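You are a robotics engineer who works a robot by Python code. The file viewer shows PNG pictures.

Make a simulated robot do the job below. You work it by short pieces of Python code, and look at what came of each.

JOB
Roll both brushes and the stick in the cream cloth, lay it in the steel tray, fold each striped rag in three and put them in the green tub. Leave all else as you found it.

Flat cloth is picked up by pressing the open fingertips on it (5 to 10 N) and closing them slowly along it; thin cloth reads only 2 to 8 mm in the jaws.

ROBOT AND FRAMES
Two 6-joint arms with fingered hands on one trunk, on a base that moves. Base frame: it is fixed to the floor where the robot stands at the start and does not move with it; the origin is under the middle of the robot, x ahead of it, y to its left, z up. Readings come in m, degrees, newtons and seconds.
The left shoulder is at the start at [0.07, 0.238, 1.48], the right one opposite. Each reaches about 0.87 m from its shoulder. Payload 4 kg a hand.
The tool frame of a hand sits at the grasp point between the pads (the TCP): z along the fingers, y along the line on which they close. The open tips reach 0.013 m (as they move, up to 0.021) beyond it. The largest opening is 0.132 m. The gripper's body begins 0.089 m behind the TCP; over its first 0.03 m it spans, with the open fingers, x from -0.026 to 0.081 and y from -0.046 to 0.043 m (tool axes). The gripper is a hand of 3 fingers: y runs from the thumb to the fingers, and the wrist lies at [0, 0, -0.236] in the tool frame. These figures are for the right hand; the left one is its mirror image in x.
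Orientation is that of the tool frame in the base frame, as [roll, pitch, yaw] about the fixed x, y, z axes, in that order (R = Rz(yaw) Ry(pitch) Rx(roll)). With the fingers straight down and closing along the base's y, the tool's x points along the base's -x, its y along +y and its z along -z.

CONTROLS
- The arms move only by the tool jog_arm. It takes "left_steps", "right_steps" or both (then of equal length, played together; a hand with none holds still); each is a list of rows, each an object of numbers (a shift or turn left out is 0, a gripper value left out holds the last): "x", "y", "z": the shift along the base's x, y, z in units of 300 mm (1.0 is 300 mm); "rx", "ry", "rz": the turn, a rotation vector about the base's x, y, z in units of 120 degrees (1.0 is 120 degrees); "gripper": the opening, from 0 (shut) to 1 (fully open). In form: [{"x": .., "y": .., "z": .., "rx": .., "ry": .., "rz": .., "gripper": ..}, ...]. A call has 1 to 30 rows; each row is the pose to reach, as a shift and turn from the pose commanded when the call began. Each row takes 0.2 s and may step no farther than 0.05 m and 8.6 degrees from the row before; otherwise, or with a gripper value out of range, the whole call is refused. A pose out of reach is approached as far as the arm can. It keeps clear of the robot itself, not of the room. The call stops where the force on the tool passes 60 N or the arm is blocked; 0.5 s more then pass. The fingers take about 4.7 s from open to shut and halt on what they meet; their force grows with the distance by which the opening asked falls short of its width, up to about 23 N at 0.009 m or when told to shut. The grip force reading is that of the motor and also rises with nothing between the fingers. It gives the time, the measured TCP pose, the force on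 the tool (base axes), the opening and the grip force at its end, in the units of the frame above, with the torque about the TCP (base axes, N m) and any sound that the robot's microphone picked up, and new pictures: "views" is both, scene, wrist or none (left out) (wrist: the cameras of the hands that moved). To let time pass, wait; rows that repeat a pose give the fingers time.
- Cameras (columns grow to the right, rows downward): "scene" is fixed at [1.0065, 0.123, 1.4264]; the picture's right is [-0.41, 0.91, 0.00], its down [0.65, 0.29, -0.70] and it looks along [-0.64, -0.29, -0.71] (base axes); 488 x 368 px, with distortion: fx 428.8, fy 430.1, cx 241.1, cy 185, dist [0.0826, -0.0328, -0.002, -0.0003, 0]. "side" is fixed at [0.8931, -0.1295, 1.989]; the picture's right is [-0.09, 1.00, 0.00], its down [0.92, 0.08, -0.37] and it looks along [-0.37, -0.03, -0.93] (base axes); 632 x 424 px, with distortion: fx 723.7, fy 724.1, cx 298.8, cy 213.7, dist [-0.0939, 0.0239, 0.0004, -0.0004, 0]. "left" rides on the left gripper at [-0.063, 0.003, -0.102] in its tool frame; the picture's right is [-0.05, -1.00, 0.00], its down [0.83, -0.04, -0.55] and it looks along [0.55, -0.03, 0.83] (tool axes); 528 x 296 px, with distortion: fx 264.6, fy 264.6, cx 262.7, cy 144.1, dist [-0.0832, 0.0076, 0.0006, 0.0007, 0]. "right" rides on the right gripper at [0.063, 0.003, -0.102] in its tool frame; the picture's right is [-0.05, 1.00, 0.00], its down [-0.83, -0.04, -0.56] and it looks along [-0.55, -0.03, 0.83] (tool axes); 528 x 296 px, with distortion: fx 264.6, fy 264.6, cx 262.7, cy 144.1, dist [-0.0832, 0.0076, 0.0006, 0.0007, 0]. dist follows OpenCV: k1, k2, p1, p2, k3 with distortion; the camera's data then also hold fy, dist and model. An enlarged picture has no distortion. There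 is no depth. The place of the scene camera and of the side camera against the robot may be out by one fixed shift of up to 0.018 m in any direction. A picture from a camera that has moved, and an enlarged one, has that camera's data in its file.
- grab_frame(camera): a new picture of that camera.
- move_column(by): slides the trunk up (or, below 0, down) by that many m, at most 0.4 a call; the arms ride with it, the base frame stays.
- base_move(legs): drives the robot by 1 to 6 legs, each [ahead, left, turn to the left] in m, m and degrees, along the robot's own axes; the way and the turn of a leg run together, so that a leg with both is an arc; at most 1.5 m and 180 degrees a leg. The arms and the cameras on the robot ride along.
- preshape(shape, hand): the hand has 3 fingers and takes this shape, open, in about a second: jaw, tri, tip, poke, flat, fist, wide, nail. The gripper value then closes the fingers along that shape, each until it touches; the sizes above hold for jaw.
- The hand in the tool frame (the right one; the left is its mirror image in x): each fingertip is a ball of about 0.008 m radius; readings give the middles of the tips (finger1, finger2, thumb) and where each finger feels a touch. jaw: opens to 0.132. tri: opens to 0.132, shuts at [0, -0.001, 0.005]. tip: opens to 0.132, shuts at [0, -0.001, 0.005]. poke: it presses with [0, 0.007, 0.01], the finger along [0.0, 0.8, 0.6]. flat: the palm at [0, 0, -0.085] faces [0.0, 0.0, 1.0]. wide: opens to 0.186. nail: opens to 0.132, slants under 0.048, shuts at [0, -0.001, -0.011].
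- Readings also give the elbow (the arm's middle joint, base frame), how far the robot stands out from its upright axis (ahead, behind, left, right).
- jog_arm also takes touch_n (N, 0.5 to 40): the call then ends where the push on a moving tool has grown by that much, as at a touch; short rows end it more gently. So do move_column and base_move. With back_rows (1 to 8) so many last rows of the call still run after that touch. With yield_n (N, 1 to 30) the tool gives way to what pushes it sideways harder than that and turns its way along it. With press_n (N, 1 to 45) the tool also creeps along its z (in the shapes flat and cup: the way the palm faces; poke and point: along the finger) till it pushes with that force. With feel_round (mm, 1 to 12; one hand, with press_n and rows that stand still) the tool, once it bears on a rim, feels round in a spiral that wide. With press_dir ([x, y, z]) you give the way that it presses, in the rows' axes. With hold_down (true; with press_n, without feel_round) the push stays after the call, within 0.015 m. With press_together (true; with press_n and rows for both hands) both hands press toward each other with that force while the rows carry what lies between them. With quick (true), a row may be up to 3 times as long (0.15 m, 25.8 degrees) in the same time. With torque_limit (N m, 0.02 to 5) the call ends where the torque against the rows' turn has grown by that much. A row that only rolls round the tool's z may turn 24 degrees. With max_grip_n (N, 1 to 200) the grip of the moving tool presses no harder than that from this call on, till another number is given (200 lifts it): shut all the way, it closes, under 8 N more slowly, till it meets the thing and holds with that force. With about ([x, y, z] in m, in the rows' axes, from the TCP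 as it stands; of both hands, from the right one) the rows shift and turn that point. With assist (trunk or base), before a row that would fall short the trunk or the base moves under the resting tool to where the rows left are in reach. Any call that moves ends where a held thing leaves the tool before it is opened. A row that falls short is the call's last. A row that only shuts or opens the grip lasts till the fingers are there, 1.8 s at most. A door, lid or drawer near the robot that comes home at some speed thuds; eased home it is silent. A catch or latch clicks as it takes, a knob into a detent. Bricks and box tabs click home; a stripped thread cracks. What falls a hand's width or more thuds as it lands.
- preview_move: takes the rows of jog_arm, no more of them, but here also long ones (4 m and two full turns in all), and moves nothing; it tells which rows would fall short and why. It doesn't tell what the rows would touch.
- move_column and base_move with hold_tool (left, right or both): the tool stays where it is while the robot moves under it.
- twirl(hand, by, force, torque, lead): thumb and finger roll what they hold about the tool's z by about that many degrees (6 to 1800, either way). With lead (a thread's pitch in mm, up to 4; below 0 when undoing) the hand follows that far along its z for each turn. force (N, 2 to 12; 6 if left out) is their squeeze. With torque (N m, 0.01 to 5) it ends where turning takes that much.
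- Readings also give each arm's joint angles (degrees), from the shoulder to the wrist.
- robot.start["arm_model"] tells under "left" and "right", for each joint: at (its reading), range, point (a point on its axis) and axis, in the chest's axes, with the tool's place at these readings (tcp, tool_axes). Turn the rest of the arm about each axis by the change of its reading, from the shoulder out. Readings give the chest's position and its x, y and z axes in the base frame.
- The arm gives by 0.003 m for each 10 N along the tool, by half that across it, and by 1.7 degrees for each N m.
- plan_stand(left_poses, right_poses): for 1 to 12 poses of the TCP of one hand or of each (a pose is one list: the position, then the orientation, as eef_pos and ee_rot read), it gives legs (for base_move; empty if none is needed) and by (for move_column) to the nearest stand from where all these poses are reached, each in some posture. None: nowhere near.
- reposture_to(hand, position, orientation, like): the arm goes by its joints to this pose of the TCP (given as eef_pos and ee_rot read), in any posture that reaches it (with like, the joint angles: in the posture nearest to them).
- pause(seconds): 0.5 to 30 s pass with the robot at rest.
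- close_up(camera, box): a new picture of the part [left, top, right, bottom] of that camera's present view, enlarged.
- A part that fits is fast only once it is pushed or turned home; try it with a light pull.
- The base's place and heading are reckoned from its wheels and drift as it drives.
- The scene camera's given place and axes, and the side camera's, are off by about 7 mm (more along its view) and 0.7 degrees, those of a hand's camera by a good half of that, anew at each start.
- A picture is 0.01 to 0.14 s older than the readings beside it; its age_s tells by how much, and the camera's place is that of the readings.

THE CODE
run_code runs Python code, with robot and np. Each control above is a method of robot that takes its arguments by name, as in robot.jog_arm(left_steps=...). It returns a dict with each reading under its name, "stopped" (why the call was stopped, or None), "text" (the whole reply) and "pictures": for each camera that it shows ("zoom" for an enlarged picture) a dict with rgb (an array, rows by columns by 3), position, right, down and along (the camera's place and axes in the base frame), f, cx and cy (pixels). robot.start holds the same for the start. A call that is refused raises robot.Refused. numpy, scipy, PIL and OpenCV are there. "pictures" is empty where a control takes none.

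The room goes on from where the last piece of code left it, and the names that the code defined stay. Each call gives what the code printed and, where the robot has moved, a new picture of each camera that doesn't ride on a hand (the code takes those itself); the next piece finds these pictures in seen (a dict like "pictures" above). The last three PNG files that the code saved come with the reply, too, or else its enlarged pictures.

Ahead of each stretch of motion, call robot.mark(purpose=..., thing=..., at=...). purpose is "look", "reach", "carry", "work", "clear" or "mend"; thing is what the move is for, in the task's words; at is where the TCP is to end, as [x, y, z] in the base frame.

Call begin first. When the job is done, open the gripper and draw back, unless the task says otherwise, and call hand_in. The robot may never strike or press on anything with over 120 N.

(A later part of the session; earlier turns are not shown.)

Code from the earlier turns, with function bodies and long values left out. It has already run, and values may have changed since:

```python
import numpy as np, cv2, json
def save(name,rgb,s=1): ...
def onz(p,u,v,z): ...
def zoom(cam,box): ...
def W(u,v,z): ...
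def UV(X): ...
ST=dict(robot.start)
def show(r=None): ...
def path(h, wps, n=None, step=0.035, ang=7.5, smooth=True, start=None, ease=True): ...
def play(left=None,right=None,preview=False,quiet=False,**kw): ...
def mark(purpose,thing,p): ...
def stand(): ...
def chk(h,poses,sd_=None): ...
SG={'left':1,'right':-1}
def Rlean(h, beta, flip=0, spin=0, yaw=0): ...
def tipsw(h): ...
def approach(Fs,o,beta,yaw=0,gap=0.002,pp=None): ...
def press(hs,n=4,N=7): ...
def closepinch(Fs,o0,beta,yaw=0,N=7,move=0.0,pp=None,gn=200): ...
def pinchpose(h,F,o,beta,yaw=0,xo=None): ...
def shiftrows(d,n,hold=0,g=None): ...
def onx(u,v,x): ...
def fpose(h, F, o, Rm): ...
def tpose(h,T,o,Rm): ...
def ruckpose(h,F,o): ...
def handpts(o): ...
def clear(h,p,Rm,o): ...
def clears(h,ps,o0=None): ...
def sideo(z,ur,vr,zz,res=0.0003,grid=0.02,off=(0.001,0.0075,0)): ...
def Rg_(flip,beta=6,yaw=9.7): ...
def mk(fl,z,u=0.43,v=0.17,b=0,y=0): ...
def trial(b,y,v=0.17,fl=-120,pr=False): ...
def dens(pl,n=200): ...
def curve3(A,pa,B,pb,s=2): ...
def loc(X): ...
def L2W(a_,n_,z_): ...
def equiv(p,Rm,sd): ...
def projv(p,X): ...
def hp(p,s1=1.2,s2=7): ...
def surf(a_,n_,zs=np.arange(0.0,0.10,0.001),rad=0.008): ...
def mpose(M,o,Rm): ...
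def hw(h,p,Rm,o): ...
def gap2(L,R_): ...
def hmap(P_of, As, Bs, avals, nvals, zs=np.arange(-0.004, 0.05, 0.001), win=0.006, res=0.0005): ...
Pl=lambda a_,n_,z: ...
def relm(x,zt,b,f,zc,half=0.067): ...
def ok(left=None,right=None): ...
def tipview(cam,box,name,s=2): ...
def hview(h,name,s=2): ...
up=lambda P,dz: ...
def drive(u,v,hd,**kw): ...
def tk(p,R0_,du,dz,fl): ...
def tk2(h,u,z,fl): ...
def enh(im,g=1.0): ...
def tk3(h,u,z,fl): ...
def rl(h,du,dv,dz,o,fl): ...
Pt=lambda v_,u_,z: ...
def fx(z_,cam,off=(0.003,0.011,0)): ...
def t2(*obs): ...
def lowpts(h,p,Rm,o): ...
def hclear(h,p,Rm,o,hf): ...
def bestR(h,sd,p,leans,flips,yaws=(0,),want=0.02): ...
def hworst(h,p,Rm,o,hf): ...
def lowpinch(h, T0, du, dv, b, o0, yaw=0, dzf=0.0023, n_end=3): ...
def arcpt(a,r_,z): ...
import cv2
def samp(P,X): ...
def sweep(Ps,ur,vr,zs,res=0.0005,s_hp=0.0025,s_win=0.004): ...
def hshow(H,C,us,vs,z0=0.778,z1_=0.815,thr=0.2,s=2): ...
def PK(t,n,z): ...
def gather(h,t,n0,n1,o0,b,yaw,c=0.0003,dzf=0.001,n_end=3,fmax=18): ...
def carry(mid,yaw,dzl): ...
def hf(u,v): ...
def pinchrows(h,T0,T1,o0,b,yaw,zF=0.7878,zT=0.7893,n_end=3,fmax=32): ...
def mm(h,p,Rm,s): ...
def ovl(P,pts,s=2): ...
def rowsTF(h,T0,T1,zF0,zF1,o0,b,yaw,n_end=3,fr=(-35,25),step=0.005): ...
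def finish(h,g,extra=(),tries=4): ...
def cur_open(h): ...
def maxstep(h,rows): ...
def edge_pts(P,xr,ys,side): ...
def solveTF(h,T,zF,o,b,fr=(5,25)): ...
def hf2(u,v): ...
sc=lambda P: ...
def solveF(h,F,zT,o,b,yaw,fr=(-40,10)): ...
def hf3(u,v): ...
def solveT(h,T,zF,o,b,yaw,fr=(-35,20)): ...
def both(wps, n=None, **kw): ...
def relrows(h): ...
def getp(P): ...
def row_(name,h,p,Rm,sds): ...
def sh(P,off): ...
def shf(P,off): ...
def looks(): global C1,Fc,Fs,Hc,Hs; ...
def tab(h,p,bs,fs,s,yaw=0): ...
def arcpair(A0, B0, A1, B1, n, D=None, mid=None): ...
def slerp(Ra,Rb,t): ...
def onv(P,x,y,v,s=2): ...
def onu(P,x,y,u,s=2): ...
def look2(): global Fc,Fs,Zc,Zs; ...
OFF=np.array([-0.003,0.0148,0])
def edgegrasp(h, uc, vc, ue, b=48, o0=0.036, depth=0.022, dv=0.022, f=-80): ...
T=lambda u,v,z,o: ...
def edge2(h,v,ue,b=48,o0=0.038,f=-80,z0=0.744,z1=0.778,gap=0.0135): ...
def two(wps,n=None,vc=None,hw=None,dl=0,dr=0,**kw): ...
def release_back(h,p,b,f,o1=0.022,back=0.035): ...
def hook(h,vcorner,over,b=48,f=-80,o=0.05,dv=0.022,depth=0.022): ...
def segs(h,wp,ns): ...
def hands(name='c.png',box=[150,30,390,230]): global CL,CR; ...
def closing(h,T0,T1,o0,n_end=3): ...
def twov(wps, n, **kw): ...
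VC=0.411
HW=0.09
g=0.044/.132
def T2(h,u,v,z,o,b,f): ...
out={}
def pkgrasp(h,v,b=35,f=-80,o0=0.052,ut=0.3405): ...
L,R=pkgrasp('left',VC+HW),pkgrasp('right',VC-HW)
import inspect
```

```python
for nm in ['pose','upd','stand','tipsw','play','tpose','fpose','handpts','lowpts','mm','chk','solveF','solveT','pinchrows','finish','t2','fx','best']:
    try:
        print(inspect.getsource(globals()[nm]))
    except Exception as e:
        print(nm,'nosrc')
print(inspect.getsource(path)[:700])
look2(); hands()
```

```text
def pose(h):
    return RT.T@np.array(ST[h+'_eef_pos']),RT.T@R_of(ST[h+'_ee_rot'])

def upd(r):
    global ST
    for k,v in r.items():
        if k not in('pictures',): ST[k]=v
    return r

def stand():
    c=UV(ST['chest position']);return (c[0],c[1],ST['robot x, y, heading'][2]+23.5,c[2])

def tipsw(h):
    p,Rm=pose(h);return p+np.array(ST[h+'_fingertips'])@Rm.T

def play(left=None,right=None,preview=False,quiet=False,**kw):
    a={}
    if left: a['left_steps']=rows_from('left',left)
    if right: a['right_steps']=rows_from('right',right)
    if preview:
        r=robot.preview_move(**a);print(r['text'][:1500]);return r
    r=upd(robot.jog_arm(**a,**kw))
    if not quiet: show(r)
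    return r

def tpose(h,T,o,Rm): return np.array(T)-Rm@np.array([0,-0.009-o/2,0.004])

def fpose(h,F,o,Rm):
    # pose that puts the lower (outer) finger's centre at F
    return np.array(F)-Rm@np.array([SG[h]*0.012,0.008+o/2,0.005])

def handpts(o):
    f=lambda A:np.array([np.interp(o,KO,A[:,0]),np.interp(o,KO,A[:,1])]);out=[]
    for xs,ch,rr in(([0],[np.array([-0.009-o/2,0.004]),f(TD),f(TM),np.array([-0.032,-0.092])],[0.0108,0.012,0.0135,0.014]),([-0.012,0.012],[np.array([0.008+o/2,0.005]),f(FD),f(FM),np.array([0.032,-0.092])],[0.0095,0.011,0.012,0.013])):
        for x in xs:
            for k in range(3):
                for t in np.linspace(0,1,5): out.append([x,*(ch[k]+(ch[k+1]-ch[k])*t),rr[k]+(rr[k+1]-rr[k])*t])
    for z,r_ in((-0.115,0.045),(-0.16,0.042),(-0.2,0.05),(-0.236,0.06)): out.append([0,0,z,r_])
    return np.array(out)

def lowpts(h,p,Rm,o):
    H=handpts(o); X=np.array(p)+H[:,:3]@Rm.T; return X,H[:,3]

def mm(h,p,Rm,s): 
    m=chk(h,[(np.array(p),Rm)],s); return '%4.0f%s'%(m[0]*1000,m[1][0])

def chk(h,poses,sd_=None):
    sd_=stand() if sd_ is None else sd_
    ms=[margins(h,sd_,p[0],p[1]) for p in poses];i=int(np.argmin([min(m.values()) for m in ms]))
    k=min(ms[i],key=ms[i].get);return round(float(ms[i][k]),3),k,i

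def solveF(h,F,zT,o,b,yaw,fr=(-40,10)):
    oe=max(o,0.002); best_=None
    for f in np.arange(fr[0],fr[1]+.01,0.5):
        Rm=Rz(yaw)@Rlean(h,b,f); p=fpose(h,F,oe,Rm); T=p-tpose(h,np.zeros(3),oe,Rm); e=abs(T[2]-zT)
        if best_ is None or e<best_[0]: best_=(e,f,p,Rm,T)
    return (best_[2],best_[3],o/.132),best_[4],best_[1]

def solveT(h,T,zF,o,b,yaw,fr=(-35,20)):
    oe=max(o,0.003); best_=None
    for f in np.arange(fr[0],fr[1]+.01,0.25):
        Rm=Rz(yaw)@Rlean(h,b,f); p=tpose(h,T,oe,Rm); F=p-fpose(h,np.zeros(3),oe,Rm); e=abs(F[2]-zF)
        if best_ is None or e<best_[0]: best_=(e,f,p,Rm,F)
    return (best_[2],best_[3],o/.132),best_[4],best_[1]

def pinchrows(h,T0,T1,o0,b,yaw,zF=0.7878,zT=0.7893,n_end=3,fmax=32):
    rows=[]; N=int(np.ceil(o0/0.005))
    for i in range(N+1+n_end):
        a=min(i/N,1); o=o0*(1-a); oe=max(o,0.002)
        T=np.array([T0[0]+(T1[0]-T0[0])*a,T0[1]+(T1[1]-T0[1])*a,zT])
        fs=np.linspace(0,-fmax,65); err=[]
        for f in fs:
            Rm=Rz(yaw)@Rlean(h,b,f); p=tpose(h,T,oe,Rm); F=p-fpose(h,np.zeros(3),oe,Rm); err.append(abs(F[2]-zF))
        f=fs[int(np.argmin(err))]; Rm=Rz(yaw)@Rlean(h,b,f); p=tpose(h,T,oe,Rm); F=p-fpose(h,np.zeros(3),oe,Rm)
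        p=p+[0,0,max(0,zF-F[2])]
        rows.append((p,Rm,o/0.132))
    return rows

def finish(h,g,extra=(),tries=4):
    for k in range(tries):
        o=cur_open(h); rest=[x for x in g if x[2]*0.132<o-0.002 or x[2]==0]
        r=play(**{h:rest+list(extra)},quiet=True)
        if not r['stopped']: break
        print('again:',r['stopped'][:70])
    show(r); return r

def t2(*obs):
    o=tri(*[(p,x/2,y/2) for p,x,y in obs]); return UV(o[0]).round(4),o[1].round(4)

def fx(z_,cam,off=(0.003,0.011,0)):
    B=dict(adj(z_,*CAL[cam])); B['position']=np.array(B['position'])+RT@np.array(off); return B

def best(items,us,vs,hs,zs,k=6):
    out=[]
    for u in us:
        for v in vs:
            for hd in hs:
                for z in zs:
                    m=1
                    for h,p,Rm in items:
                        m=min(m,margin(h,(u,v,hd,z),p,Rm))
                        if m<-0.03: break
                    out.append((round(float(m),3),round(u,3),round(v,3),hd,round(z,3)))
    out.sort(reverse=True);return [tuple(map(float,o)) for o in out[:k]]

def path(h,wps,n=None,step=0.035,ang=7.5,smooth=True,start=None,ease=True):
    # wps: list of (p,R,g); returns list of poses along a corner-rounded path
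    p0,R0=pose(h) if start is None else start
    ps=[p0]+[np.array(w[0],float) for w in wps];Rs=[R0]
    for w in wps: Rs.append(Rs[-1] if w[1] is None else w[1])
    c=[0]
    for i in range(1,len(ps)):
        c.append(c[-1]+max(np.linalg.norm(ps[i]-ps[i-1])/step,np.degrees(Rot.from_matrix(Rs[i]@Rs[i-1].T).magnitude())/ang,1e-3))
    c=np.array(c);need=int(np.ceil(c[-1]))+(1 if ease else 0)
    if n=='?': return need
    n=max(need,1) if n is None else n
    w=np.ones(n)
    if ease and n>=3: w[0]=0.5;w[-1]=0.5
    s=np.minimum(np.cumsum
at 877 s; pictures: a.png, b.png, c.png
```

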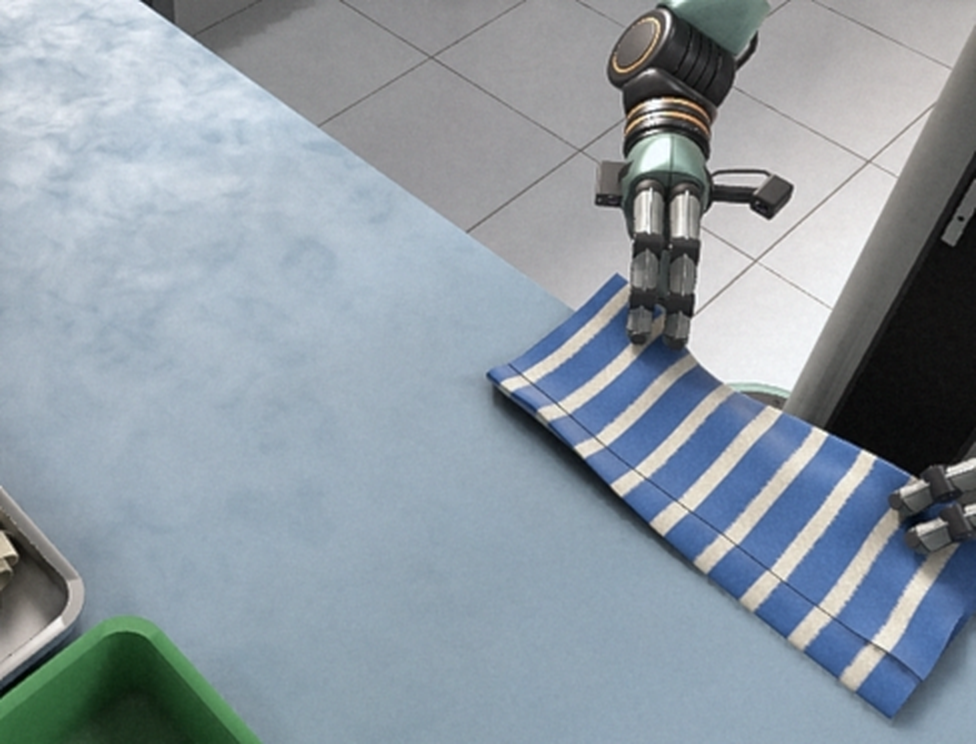

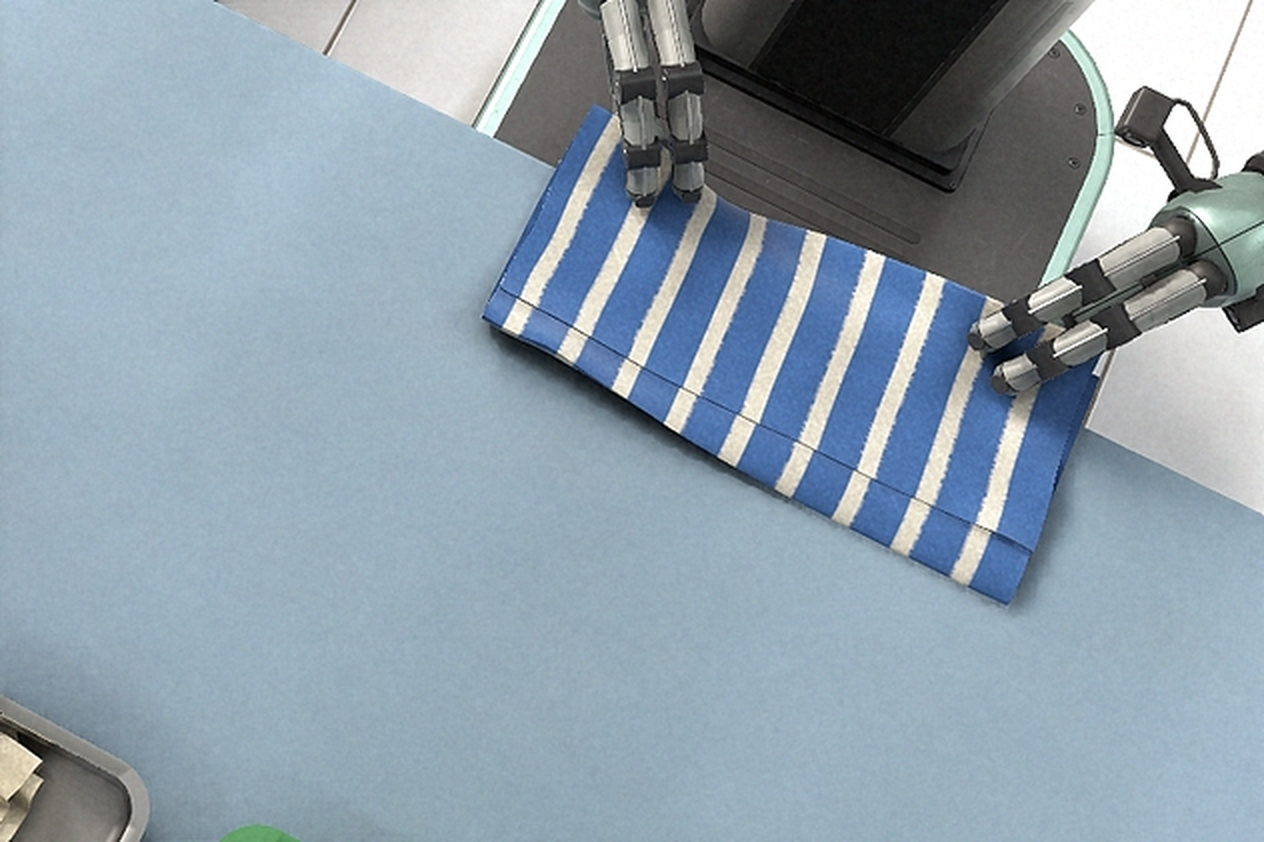

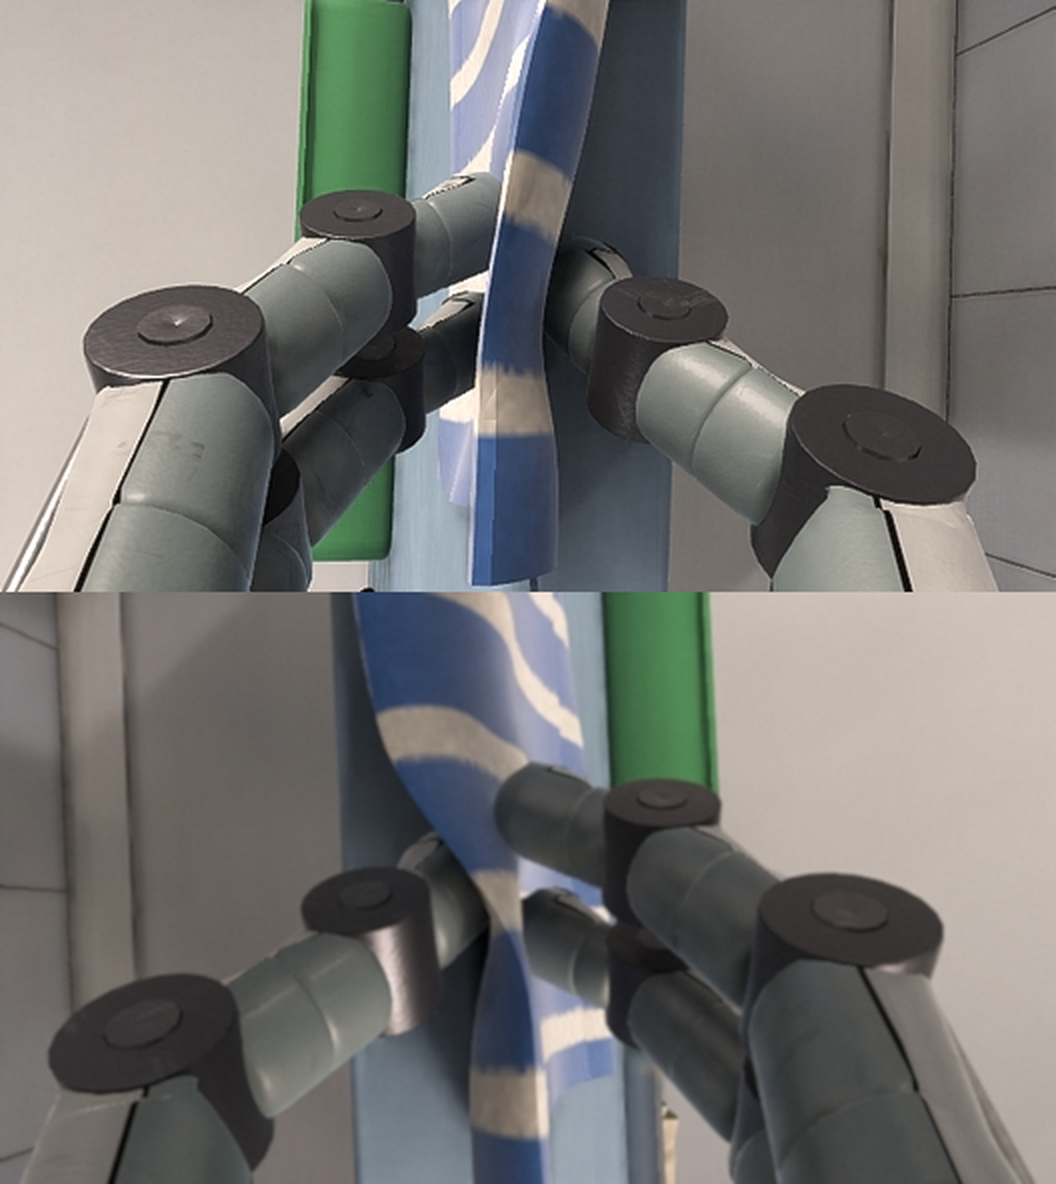

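```python
TUB=dict(u0=0.735,u1=0.98,v0=0.285,v1=0.645,rim=0.852,floor=0.784)
def hf3(u,v):
    u=np.asarray(u); v=np.asarray(v); T=TUB
    outer=(u>T['u0']-0.018)&(u<T['u1']+0.018)&(v>T['v0']-0.018)&(v<T['v1']+0.018)
    inner=(u>T['u0'])&(u<T['u1'])&(v>T['v0'])&(v<T['v1'])
    return np.where(inner,T['floor'],np.where(outer,T['rim'],0.78))
def rimclear(h,p,Rm,o):
    H=np.vstack([handpts(o),[-SG[h]*0.066,0.003,-0.105,0.022],[SG[h]*0.04,0,-0.11,0.018]]);X=np.array(p)+H[:,:3]@Rm.T; T=TUB
    d=np.minimum(np.minimum(X[:,0]-T['u0'],T['u1']-X[:,0]),np.minimum(X[:,1]-T['v0'],T['v1']-X[:,1]))
    hor=np.where(d>0,d,np.maximum(-d-0.018,0)); dz=np.maximum(X[:,2]-T['rim'],0)
    c=np.hypot(hor,dz)-H[:,3]; fl=X[:,2]-H[:,3]-T['floor']
    return round(float(c.min())*1000),round(float(fl.min())*1000)
for b in (10,20,30,35):
    print(b,[ (f,rimclear('left',[0.835,0.465+0.0925,0.808],Rlean('left',b,f),0.0),rimclear('left',[0.825,0.465+0.0925,0.815],Rlean('left',b,f),0.02)) for f in (-30,-40,-50,-60)])
for s in [(0.25,0.465,0,1.34),(0.28,0.465,0,1.34),(0.25,0.465,0,1.28),(0.2,0.465,0,1.28)]:
    print(s)
    tab('left',[0.835,0.5575,0.808],(15,25,35),(-30,-40,-50,-60),s)
    tab('left',[0.86,0.5575,0.99],(15,25,35),(-30,-40,-50,-60,-80),s)
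tab('left',[0.42,0.5034,0.99],(25,35,45),(-50,-60,-70,-80),stand())
tab('left',[0.60,0.5034,0.99],(25,35,45),(-50,-60,-70,-80),stand())
```

```text
10 [(-30, (19, 5), (10, 7)), (-40, (4, 4), (-1, 5)), (-50, (-13, 4), (-14, 3)), (-60, (-32, -2), (-25, 0))]
20 [(-30, (18, 5), (11, 7)), (-40, (4, 5), (-1, 5)), (-50, (-14, 4), (-12, 3)), (-60, (-33, -3), (-28, -1))]
30 [(-30, (3, 6), (10, 8)), (-40, (-4, 5), (1, 5)), (-50, (-14, 4), (-15, 3)), (-60, (-30, -4), (-32, -2))]
35 [(-30, (-4, 6), (3, 8)), (-40, (-11, 5), (-4, 5)), (-50, (-18, 3), (-15, 4)), (-60, (-26, -5), (-32, -3))]
(0.25, 0.465, 0, 1.34)
left [0.835 0.558 0.808]
    15  -20a  -23a  -24a  -21a
    25   20a   17a   18a   19a
    35   54a   53a   53a   53a
left [0.86  0.558 0.99 ]
    15  -43a  -63a  -72a  -73a  -58a
    25   10a   -2a   -7a   -8a   -1a
    35   59a   49a   48a   47a   48a
(0.28, 0.465, 0, 1.34)
left [0.835 0.558 0.808]
    15  -29a  -32a  -33a  -28a
    25   15a   13a   13a   14a
    35   52a   51a   52a   52a
left [0.86  0.558 0.99 ]
    15  -66a  -82a  -92a  -93a  -73a
    25   -5a  -13a  -17a  -19a  -10a
    35   48a   46a   45a   45a   46a
(0.25, 0.465, 0, 1.28)
left [0.835 0.558 0.808]
    15  -34a  -40a  -42a  -40a
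    25   12a    9a    8a    9a
    35   52a   51a   51a   51a
left [0.86  0.558 0.99 ]
    15  -42a  -75a  -91a  -98a  -84a
    25   16a   -7a  -17a  -20a  -14a
    35   66a   52a   46a   45a   46a
(0.2, 0.465, 0, 1.28)
left [0.835 0.558 0.808]
    15  -12a  -23a  -25a  -23a
    25   28a   18a   17a   17a
    35   66a   54a   54a   53a
left [0.86  0.558 0.99 ]
    15   -2a  -28a  -53a  -63a  -56a
    25   44a   25a    7a   -2a    1a
    35   84a   72a   60a   49a   49a
left [0.42  0.503 0.99 ]
    25 -235a -191a -143a -102a
    35  -31a  -21a   -9a    2a
    45   15r   19r   24r   33r
left [0.6   0.503 0.99 ]
    25  -51a  -52a  -46a  -35a
    35   25a   24a   25a   27a
    45   77r   78r   78a   76a
at 877 s; pictures: none, as the robot has not moved
```

```python
VC=0.411; HW=0.0925
mark('carry','blue striped rag',[0.50,0.411,0.99])
L,R=two([(0.334,0.80,35,-80,0),(0.338,0.86,38,-78,0),(0.39,0.94,42,-72,0),(0.50,0.99,42,-66,0)],13)
print(chk('left',L),chk('right',R),maxstep('left',L) if 'maxstep' in globals() else '')
r=play(L,R)
look2(); hands(box=[100,0,430,296])
```

```text
(0.034, 'ring', 10) (0.034, 'ring', 10) (0.0241, 1.82)
left uvz [0.5012 0.5034 0.9905] z [ 0.68 -0.67 -0.3 ] y [0.41 0.01 0.91] open 0.0 gf 7.7 F [ 2.4 -0.3  3.3] q [-23.8, 1.6, 0.0, 124.1, 59.3, -51.5, -43.8]
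right uvz [0.5007 0.318  0.99  ] z [ 0.68  0.67 -0.3 ] y [0.4  0.   0.91] open 0.0 gf 16.1 F [-1.7 -0.8 -0.5] q [-24.3, 7.4, 0.0, 124.3, 62.2, -48.2, -42.0]
t 880.6 stopped None chest [0.058 0.42  1.34 ] base [0.2209, 0.361, -23.5]
  | left joints allow a turn about the tool's z of: [120.0, -210.0]
  | right joints allow a turn about the tool's z of: [210.0, -130.0]
at 881 s; pictures: scene, side, a.png, b.png, c.png
```

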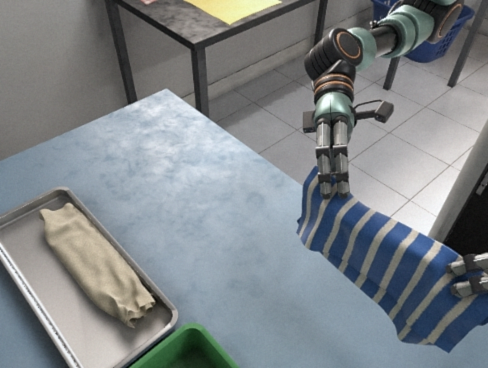

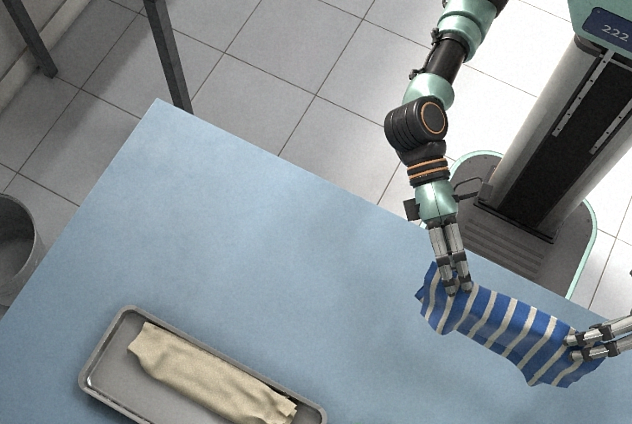

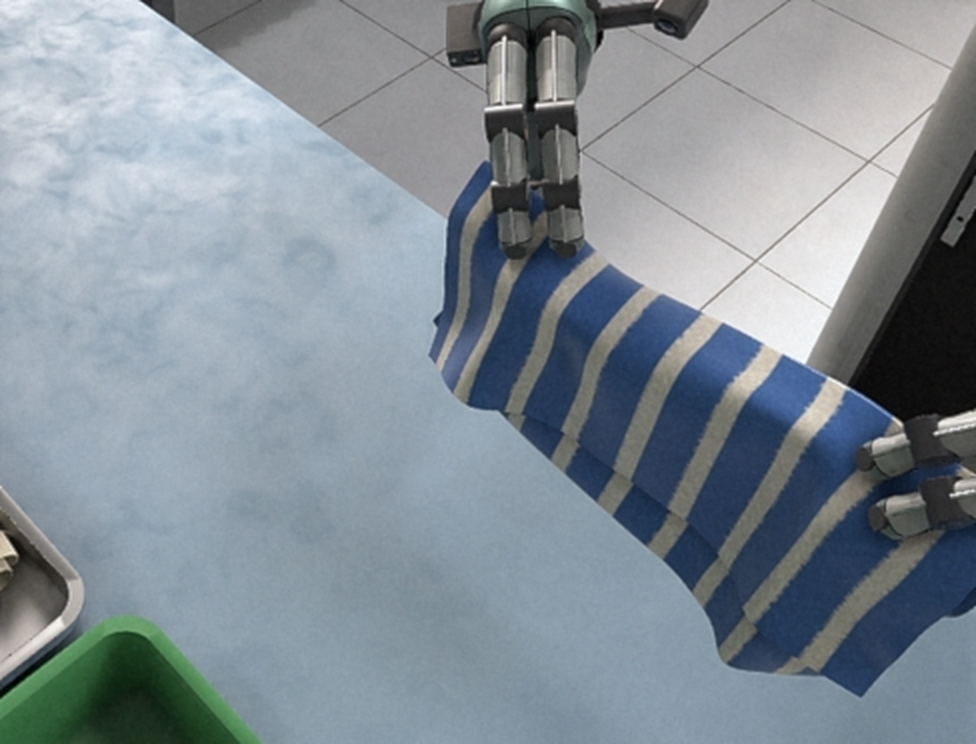

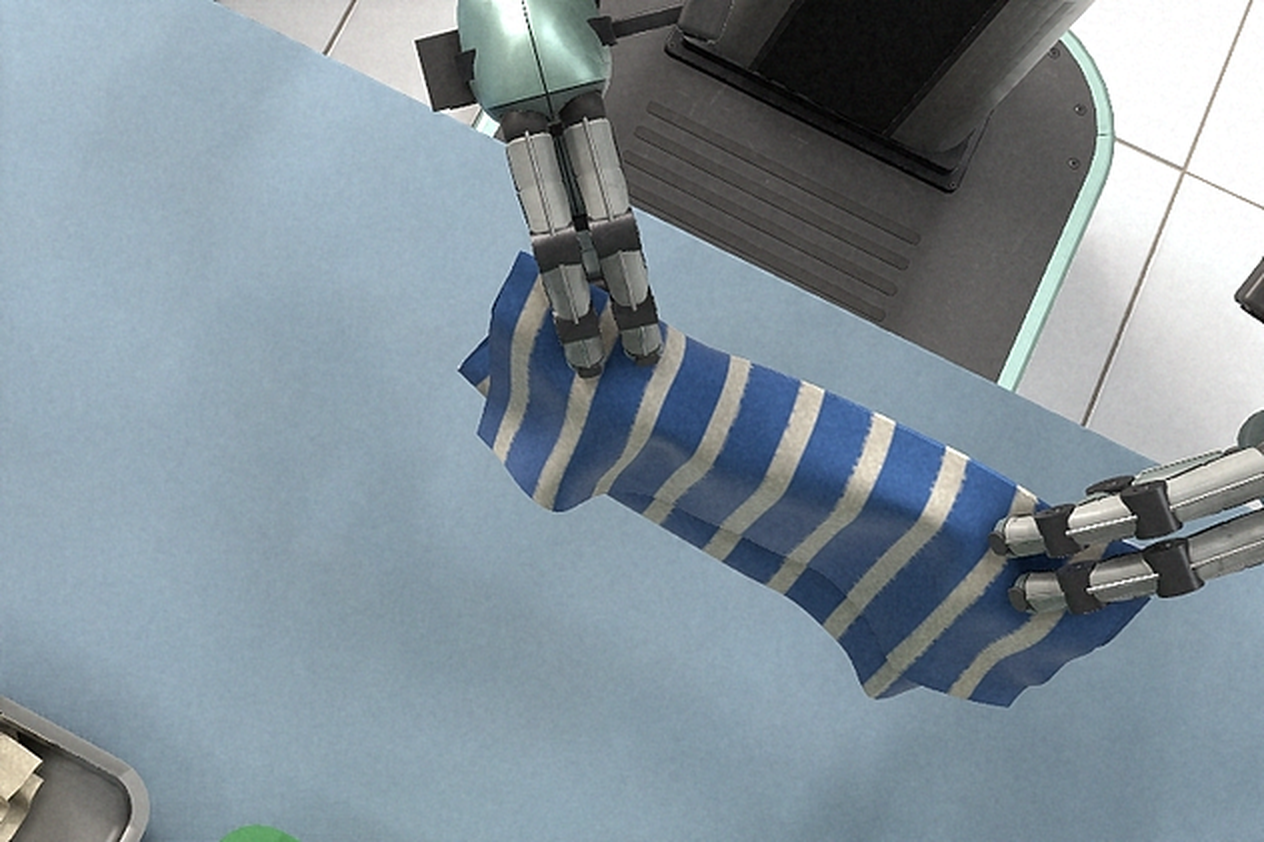

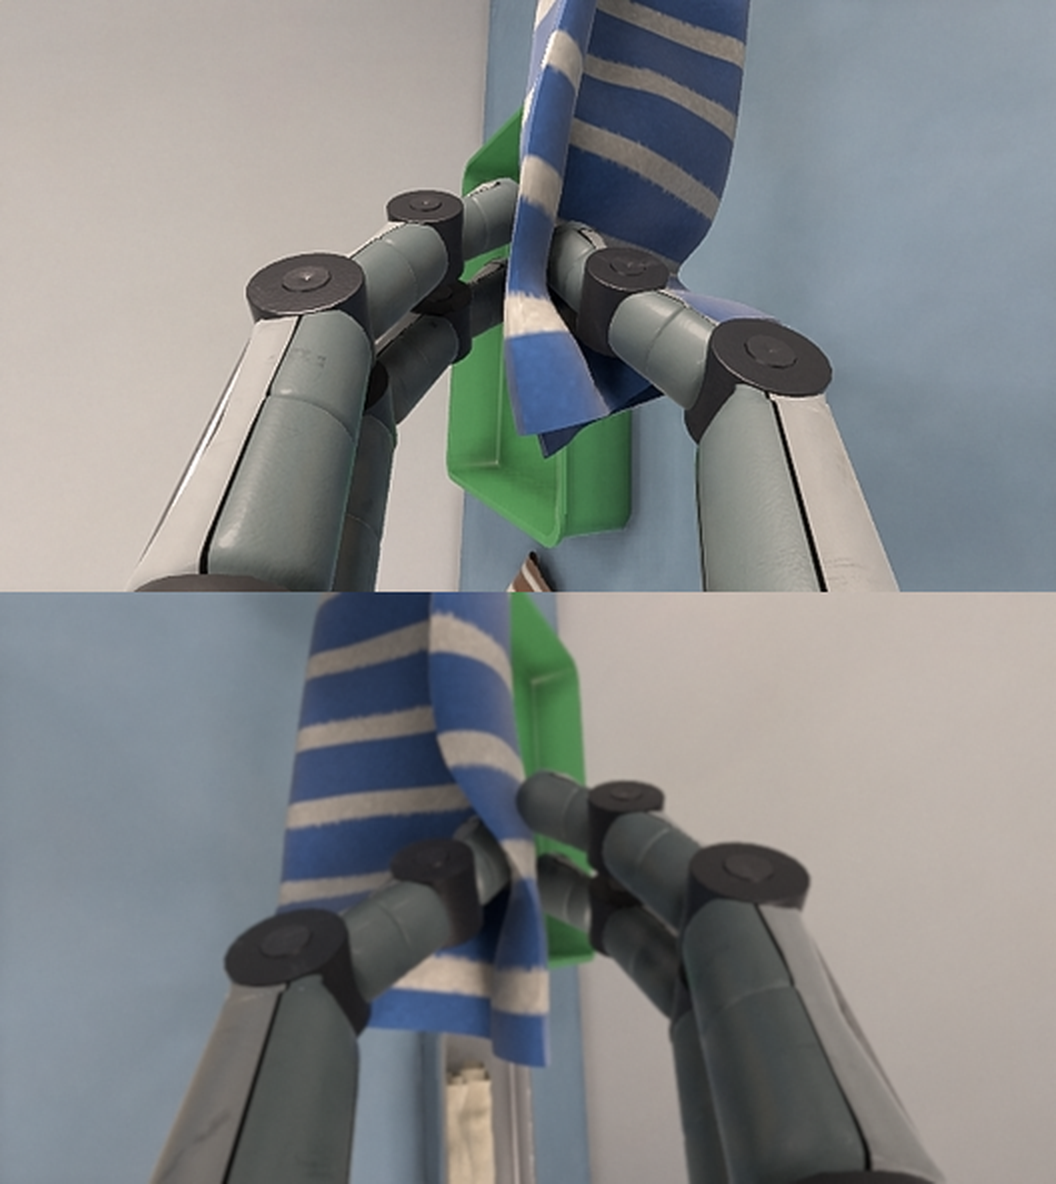

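```python
TL=zoom('left',[0,0,528,296]); TR=zoom('right',[0,0,528,296])
print(TL['rgb'].shape)
def rimpts(T=TUB):
    P=[]
    for a in np.linspace(0,1,9):
        P+=[(T['u0'],T['v0']+a*(T['v1']-T['v0']),T['rim']),(T['u1'],T['v0']+a*(T['v1']-T['v0']),T['rim']),(T['u0']+a*(T['u1']-T['u0']),T['v0'],T['rim']),(T['u0']+a*(T['u1']-T['u0']),T['v1'],T['rim'])]
    return P
def ovd(P,pts,s=2,col=(255,0,0)):
    im=cv2.resize(P['rgb'],None,fx=s,fy=s,interpolation=cv2.INTER_CUBIC)
    for X in pts:
        d=W(*X)-np.array(P['position']); zc=d@np.array(P['along'])
        if zc<0.01: continue
        x=P['f']*(d@np.array(P['right']))/zc+P['cx']; y=P.get('fy',P['f'])*(d@np.array(P['down']))/zc+P['cy']
        cv2.circle(im,(int((x+0.5)*s),int((y+0.5)*s)),2,col,-1)
    return im
save('a.png',ovd(TL,rimpts())); save('b.png',ovd(TR,rimpts()))
Zt=zoom('scene',[100,280,280,368]); save('c.png',ovd(fx(Zt,'scene',OFF),rimpts()))
```

```text
(296, 528, 3)
at 881 s; pictures: a.png, b.png, c.png
```

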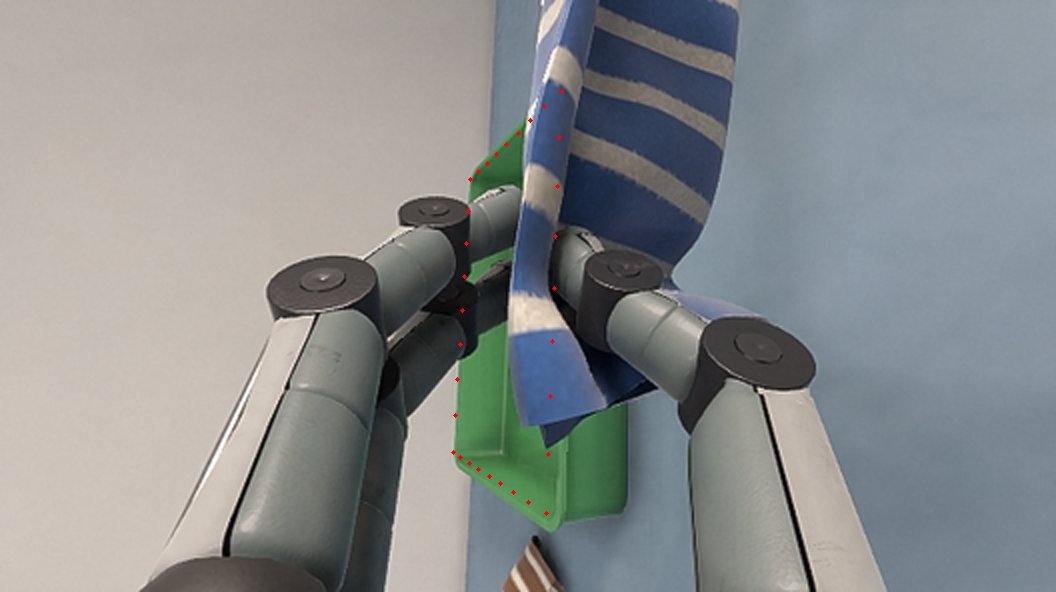

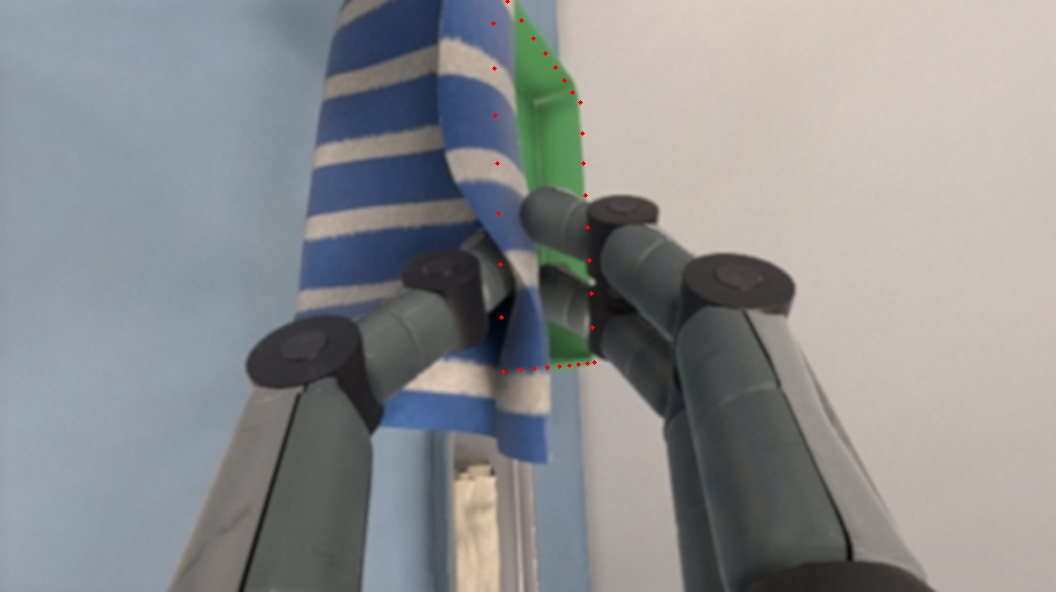

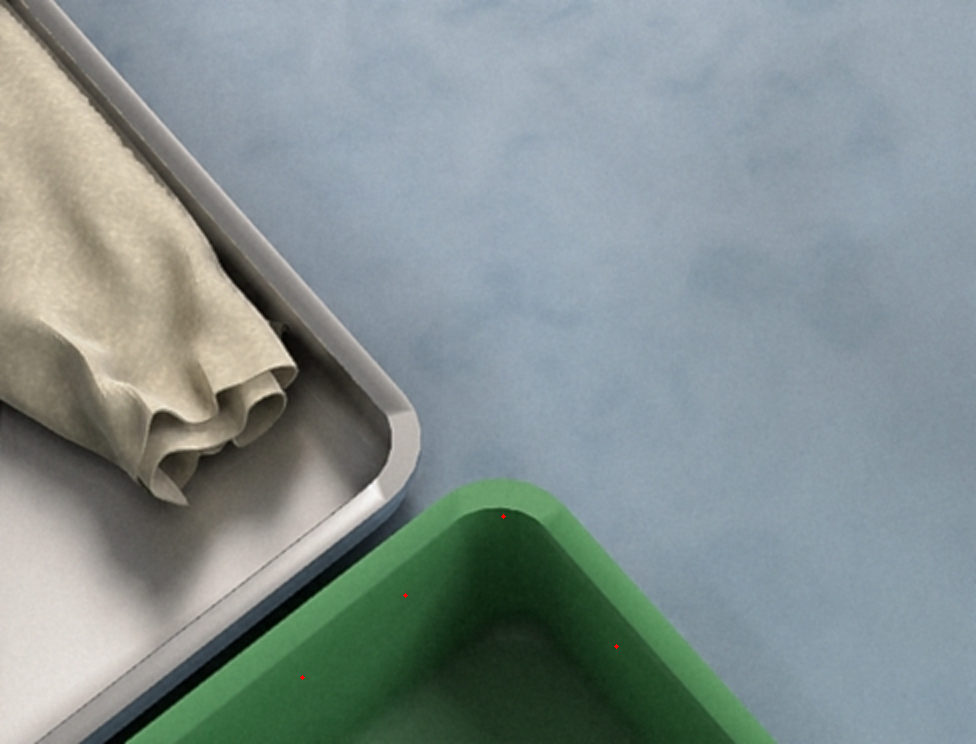

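```python
print('far-left floor',t2((TL,502,455),(TR,536,102)))
print('far-left rim',t2((TL,459,462),(TR,576,92)))
Ft=fx(Zt,'scene',OFF)
for nm,(x,y),z in [('rim in near',(640,650),0.852),('rim in near2',(700,720),0.852),('rim in right',(330,620),0.852),('rim in right2',(220,705),0.852),('floor near',(600,670),0.784),('floor right',(420,690),0.784)]:
    print(nm,UV(onz(Ft,x/2,y/2,z)).round(3))
for nm,(x,y),z in [('near-left bottom outer',(627,510),0.78),('near-left rim outer',(558,528),0.852),('far-left floor',(502,455),0.784)]:
    print(nm,UV(onz(TL,x/2,y/2,z)).round(3))
print(UV(onz(TR,536/2,102/2,0.784)).round(3))
```

```text
far-left floor (array([0.9517, 0.6459, 0.7972]), array([0.0009, 0.0009]))
far-left rim (array([0.9701, 0.6553, 0.8484]), array([0.0026, 0.0026]))
rim in near [0.731 0.335 0.852]
rim in near2 [0.732 0.358 0.852]
rim in right [0.783 0.278 0.852]
rim in right2 [0.815 0.278 0.852]
floor near [0.726 0.308 0.784]
floor right [0.766 0.279 0.784]
near-left bottom outer [0.725 0.647 0.78 ]
near-left rim outer [0.715 0.65  0.852]
far-left floor [0.979 0.652 0.784]
[0.984 0.666 0.784]
at 881 s; pictures: none, as the robot has not moved
```

```python
TUB.update(u0=0.731,u1=0.965,v0=0.278,v1=0.65,floor=0.787)
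for s in [(0.2,0.465,0,1.34),(0.18,0.465,0,1.34),(0.22,0.465,0,1.34)]:
    print(s,[mm('left',p,Rlean('left',b,f),s) for p,b,f in [([0.91,0.5565,0.99],32,-42),([0.912,0.5565,0.905],28,-35),([0.85,0.5565,0.825],25,-28),([0.83,0.5565,0.812],25,-26),([0.81,0.5565,0.83],25,-22),([0.81,0.57,0.90],30,-22)]])
print([rimclear('left',p,Rlean('left',b,f),o) for p,b,f,o in [([0.912,0.5565,0.905],28,-35,0),([0.85,0.5565,0.825],25,-28,0),([0.83,0.5565,0.812],25,-26,0),([0.82,0.5565,0.82],25,-22,0.02),([0.81,0.5565,0.83],25,-18,0.02)]])
mark('carry','blue striped rag',[0.66,0.464,0.99])
r=drive(0.22,0.473,0)
```

```text
(0.2, 0.465, 0, 1.34) ['  72a', '  40f', '  45f', '  39a', '  31a', '  58a']
(0.18, 0.465, 0, 1.34) ['  63f', '  22f', '  29f', '  34f', '  43a', '  67a']
(0.22, 0.465, 0, 1.34) ['  64a', '  58f', '  33a', '  27a', '  20a', '  49a']
[(54, 99), (29, 20), (18, 7), (18, 12), (11, 23)]
left uvz [0.6658 0.5565 0.9895] z [ 0.68 -0.67 -0.3 ] y [0.41 0.01 0.91] open 0.0 gf 7.2 F [ 2.8 -0.4  3.2] q [-23.8, 1.6, 0.0, 124.1, 59.4, -51.5, -43.9]
right uvz [0.6657 0.3715 0.9894] z [ 0.68  0.67 -0.31] y [0.41 0.   0.91] open 0.0 gf 16.4 F [-2.  -0.7 -0.9] q [-24.3, 7.3, 0.0, 124.3, 62.2, -48.2, -42.0]
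t 883.3 stopped None chest [0.223 0.473 1.34 ] base [0.3914, 0.343, -23.5]
at 883 s; pictures: scene, side
```

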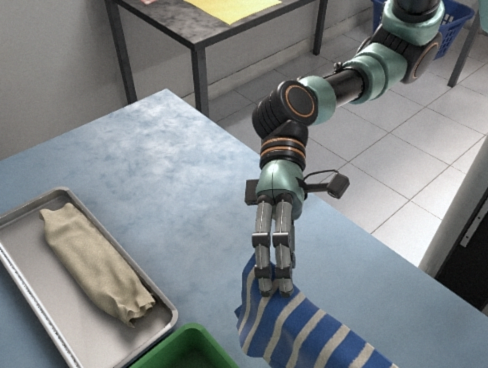

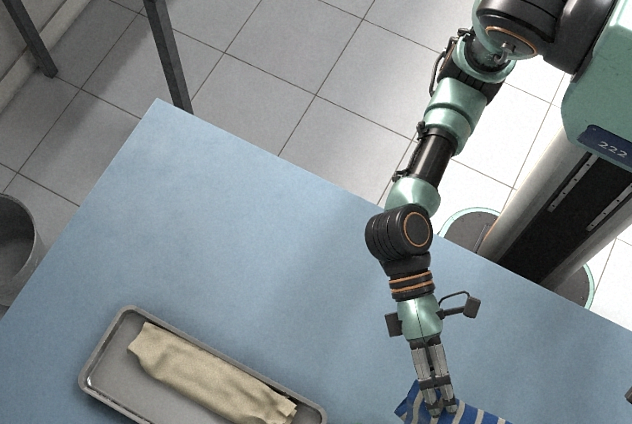

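```python
VC=0.464
mark('carry','blue striped rag',[0.90,0.464,0.94])
L,R=two([(0.78,0.99,37,-54,0),(0.87,0.975,32,-43,0),(0.895,0.94,29,-38,0)],11)
print(chk('left',L),chk('right',R),maxstep('left',L))
r=play(L,R)
TL=zoom('left',[0,0,528,296]); TR=zoom('right',[0,0,528,296])
save('a.png',ovd(TL,rimpts())); save('b.png',ovd(TR,rimpts()))
```

```text
(0.031, 'abd', 7) (0.038, 'ring', 0) (0.0248, 3.37)
left uvz [0.8934 0.5563 0.9406] z [ 0.54 -0.48 -0.69] y [ 0.79 -0.    0.62] open 0.0 gf 7.3 F [ 1.  -0.   2.5] q [24.4, -5.6, 0.0, 78.8, 25.6, -67.8, -11.8]
right uvz [0.8933 0.3715 0.9409] z [ 0.54  0.48 -0.69] y [ 0.79 -0.    0.62] open 0.0 gf 16.0 F [-1.6  0.3 -0.8] q [24.1, -3.1, 0.0, 79.5, 28.0, -68.1, -12.0]
t 886.1 stopped None chest [0.224 0.472 1.34 ] base [0.3914, 0.343, -23.5]
  | left joints allow a turn about the tool's z of: [160.0, -180.0]
  | right joints allow a turn about the tool's z of: [180.0, -160.0]
at 886 s; pictures: scene, side, a.png, b.png
```

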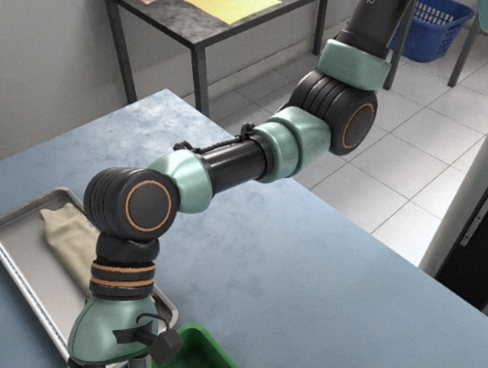

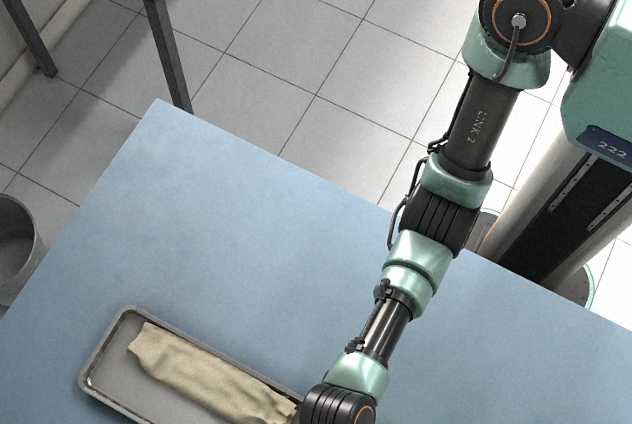

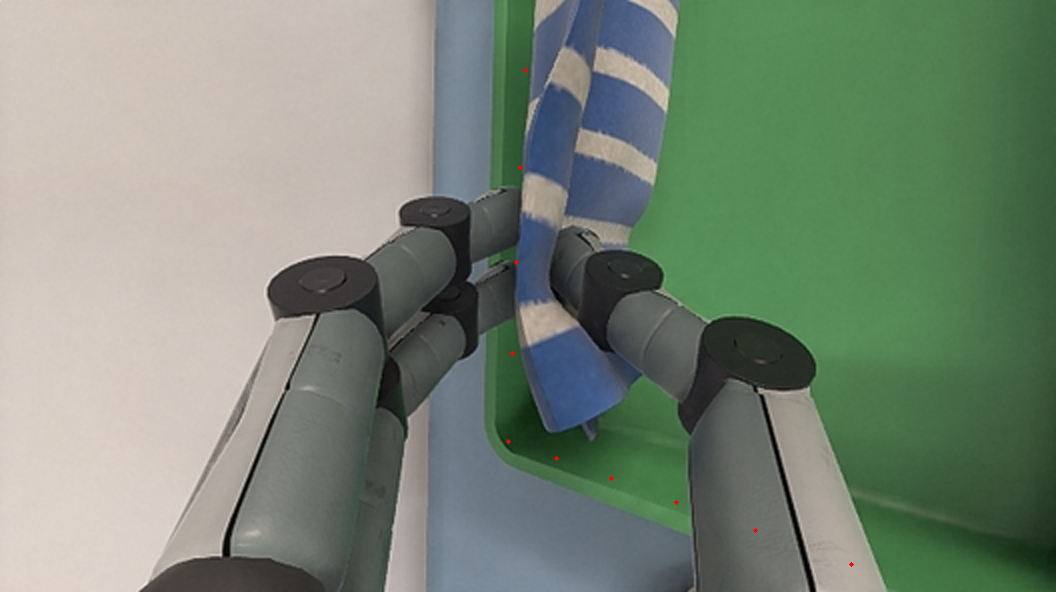

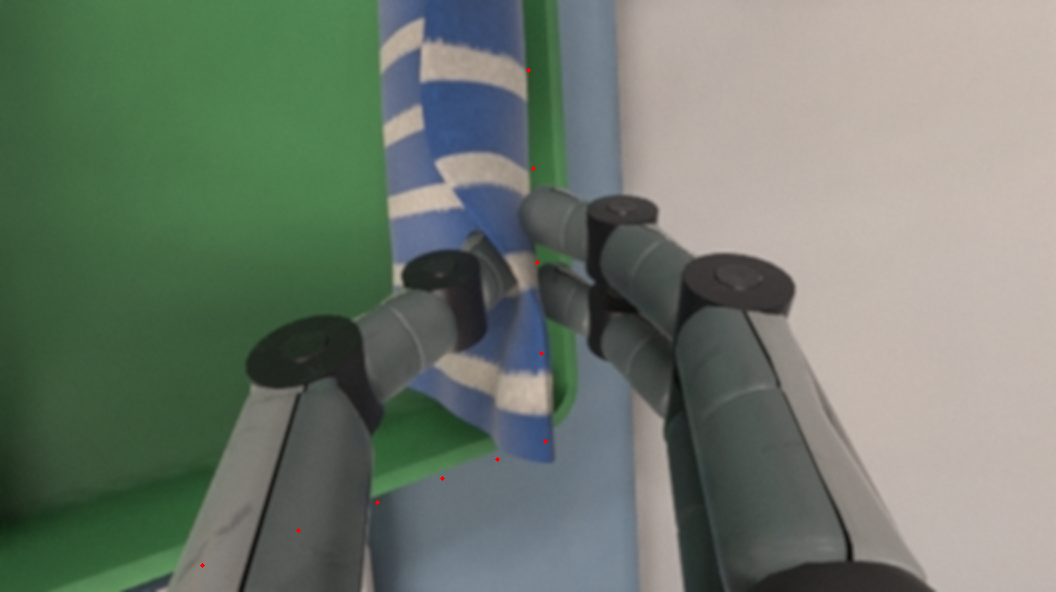

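```python
for z in (0.845,0.852):
    print(z,'L side',UV(onz(TL,610/2,482/2,z)).round(3),'L far',UV(onz(TL,503/2,170/2,z)).round(3),'R side',UV(onz(TR,420/2,456/2,z)).round(3),'R far',UV(onz(TR,551/2,170/2,z)).round(3))
for z in (0.82,0.83,0.84):
    print(z,UV(onz(TL,657/2,175/2,z)).round(3),UV(onz(TL,672/2,100/2,z)).round(3),UV(onz(TR,388/2,205/2,z)).round(3),UV(onz(TR,382/2,60/2,z)).round(3))
print('floor line L',UV(onz(TL,950/2,520/2,0.787)).round(3),'R',UV(onz(TR,100/2,500/2,0.787)).round(3))
```

```text
0.845 L side [0.91  0.656 0.845] L far [0.982 0.51  0.845] R side [0.9   0.288 0.845] R far [0.983 0.418 0.845]
0.852 L side [0.907 0.652 0.852] L far [0.976 0.511 0.852] R side [0.897 0.291 0.852] R far [0.977 0.417 0.852]
0.82 [0.907 0.513 0.82 ] [0.902 0.479 0.82 ] [0.903 0.401 0.82 ] [0.905 0.467 0.82 ]
0.83 [0.903 0.515 0.83 ] [0.899 0.482 0.83 ] [0.899 0.4   0.83 ] [0.901 0.463 0.83 ]
0.84 [0.899 0.516 0.84 ] [0.895 0.486 0.84 ] [0.895 0.399 0.84 ] [0.897 0.459 0.84 ]
floor line L [0.787 0.652 0.787] R [0.788 0.285 0.787]
at 886 s; pictures: none, as the robot has not moved
```

```python
TUB.update(u0=0.733,u1=0.977,v0=0.289,v1=0.654)
VC=0.470
mark('carry','blue striped rag',[0.83,0.47,0.812])
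wps=[(0.928,0.918,29,-37,0),(0.918,0.895,28,-35,0),(0.888,0.863,27,-32,0),(0.855,0.831,26,-29,0),(0.83,0.812,25,-27,0)]
L,R=two(wps,12)
print(chk('left',L),chk('right',R),maxstep('left',L),[rimclear('left',p,Rm,0) for p,Rm,g in L[-4:]],[rimclear('right',p,Rm,0) for p,Rm,g in R[-4:]])
r=play(L,R)
TL=zoom('left',[0,0,528,296]); TR=zoom('right',[0,0,528,296])
save('a.png',ovd(TL,rimpts())); save('b.png',ovd(TR,rimpts()))
```

```text
(0.022, 'abd', 11) (0.029, 'abd', 11) (0.0171, 1.52) [(40, 34), (30, 22), (22, 13), (17, 7)] [(39, 34), (30, 22), (22, 13), (16, 7)]
left uvz [0.8302 0.5618 0.8122] z [ 0.41 -0.42 -0.81] y [0.89 0.   0.45] open 0.0 gf 7.5 F [1.  0.1 2.2] q [17.9, -6.1, 0.0, 69.9, 21.6, -62.8, -11.2]
right uvz [0.8311 0.3771 0.8118] z [ 0.41  0.43 -0.81] y [0.89 0.   0.45] open 0.0 gf 16.1 F [-0.9  0.4 -0.5] q [18.0, -5.1, 0.0, 69.8, 22.7, -62.9, -11.7]
t 889.0 stopped None chest [0.224 0.472 1.34 ] base [0.3914, 0.343, -23.5]
  | left joints allow a turn about the tool's z of: [160.0, -180.0]
  | right joints allow a turn about the tool's z of: [180.0, -160.0]
at 889 s; pictures: scene, side, a.png, b.png
```

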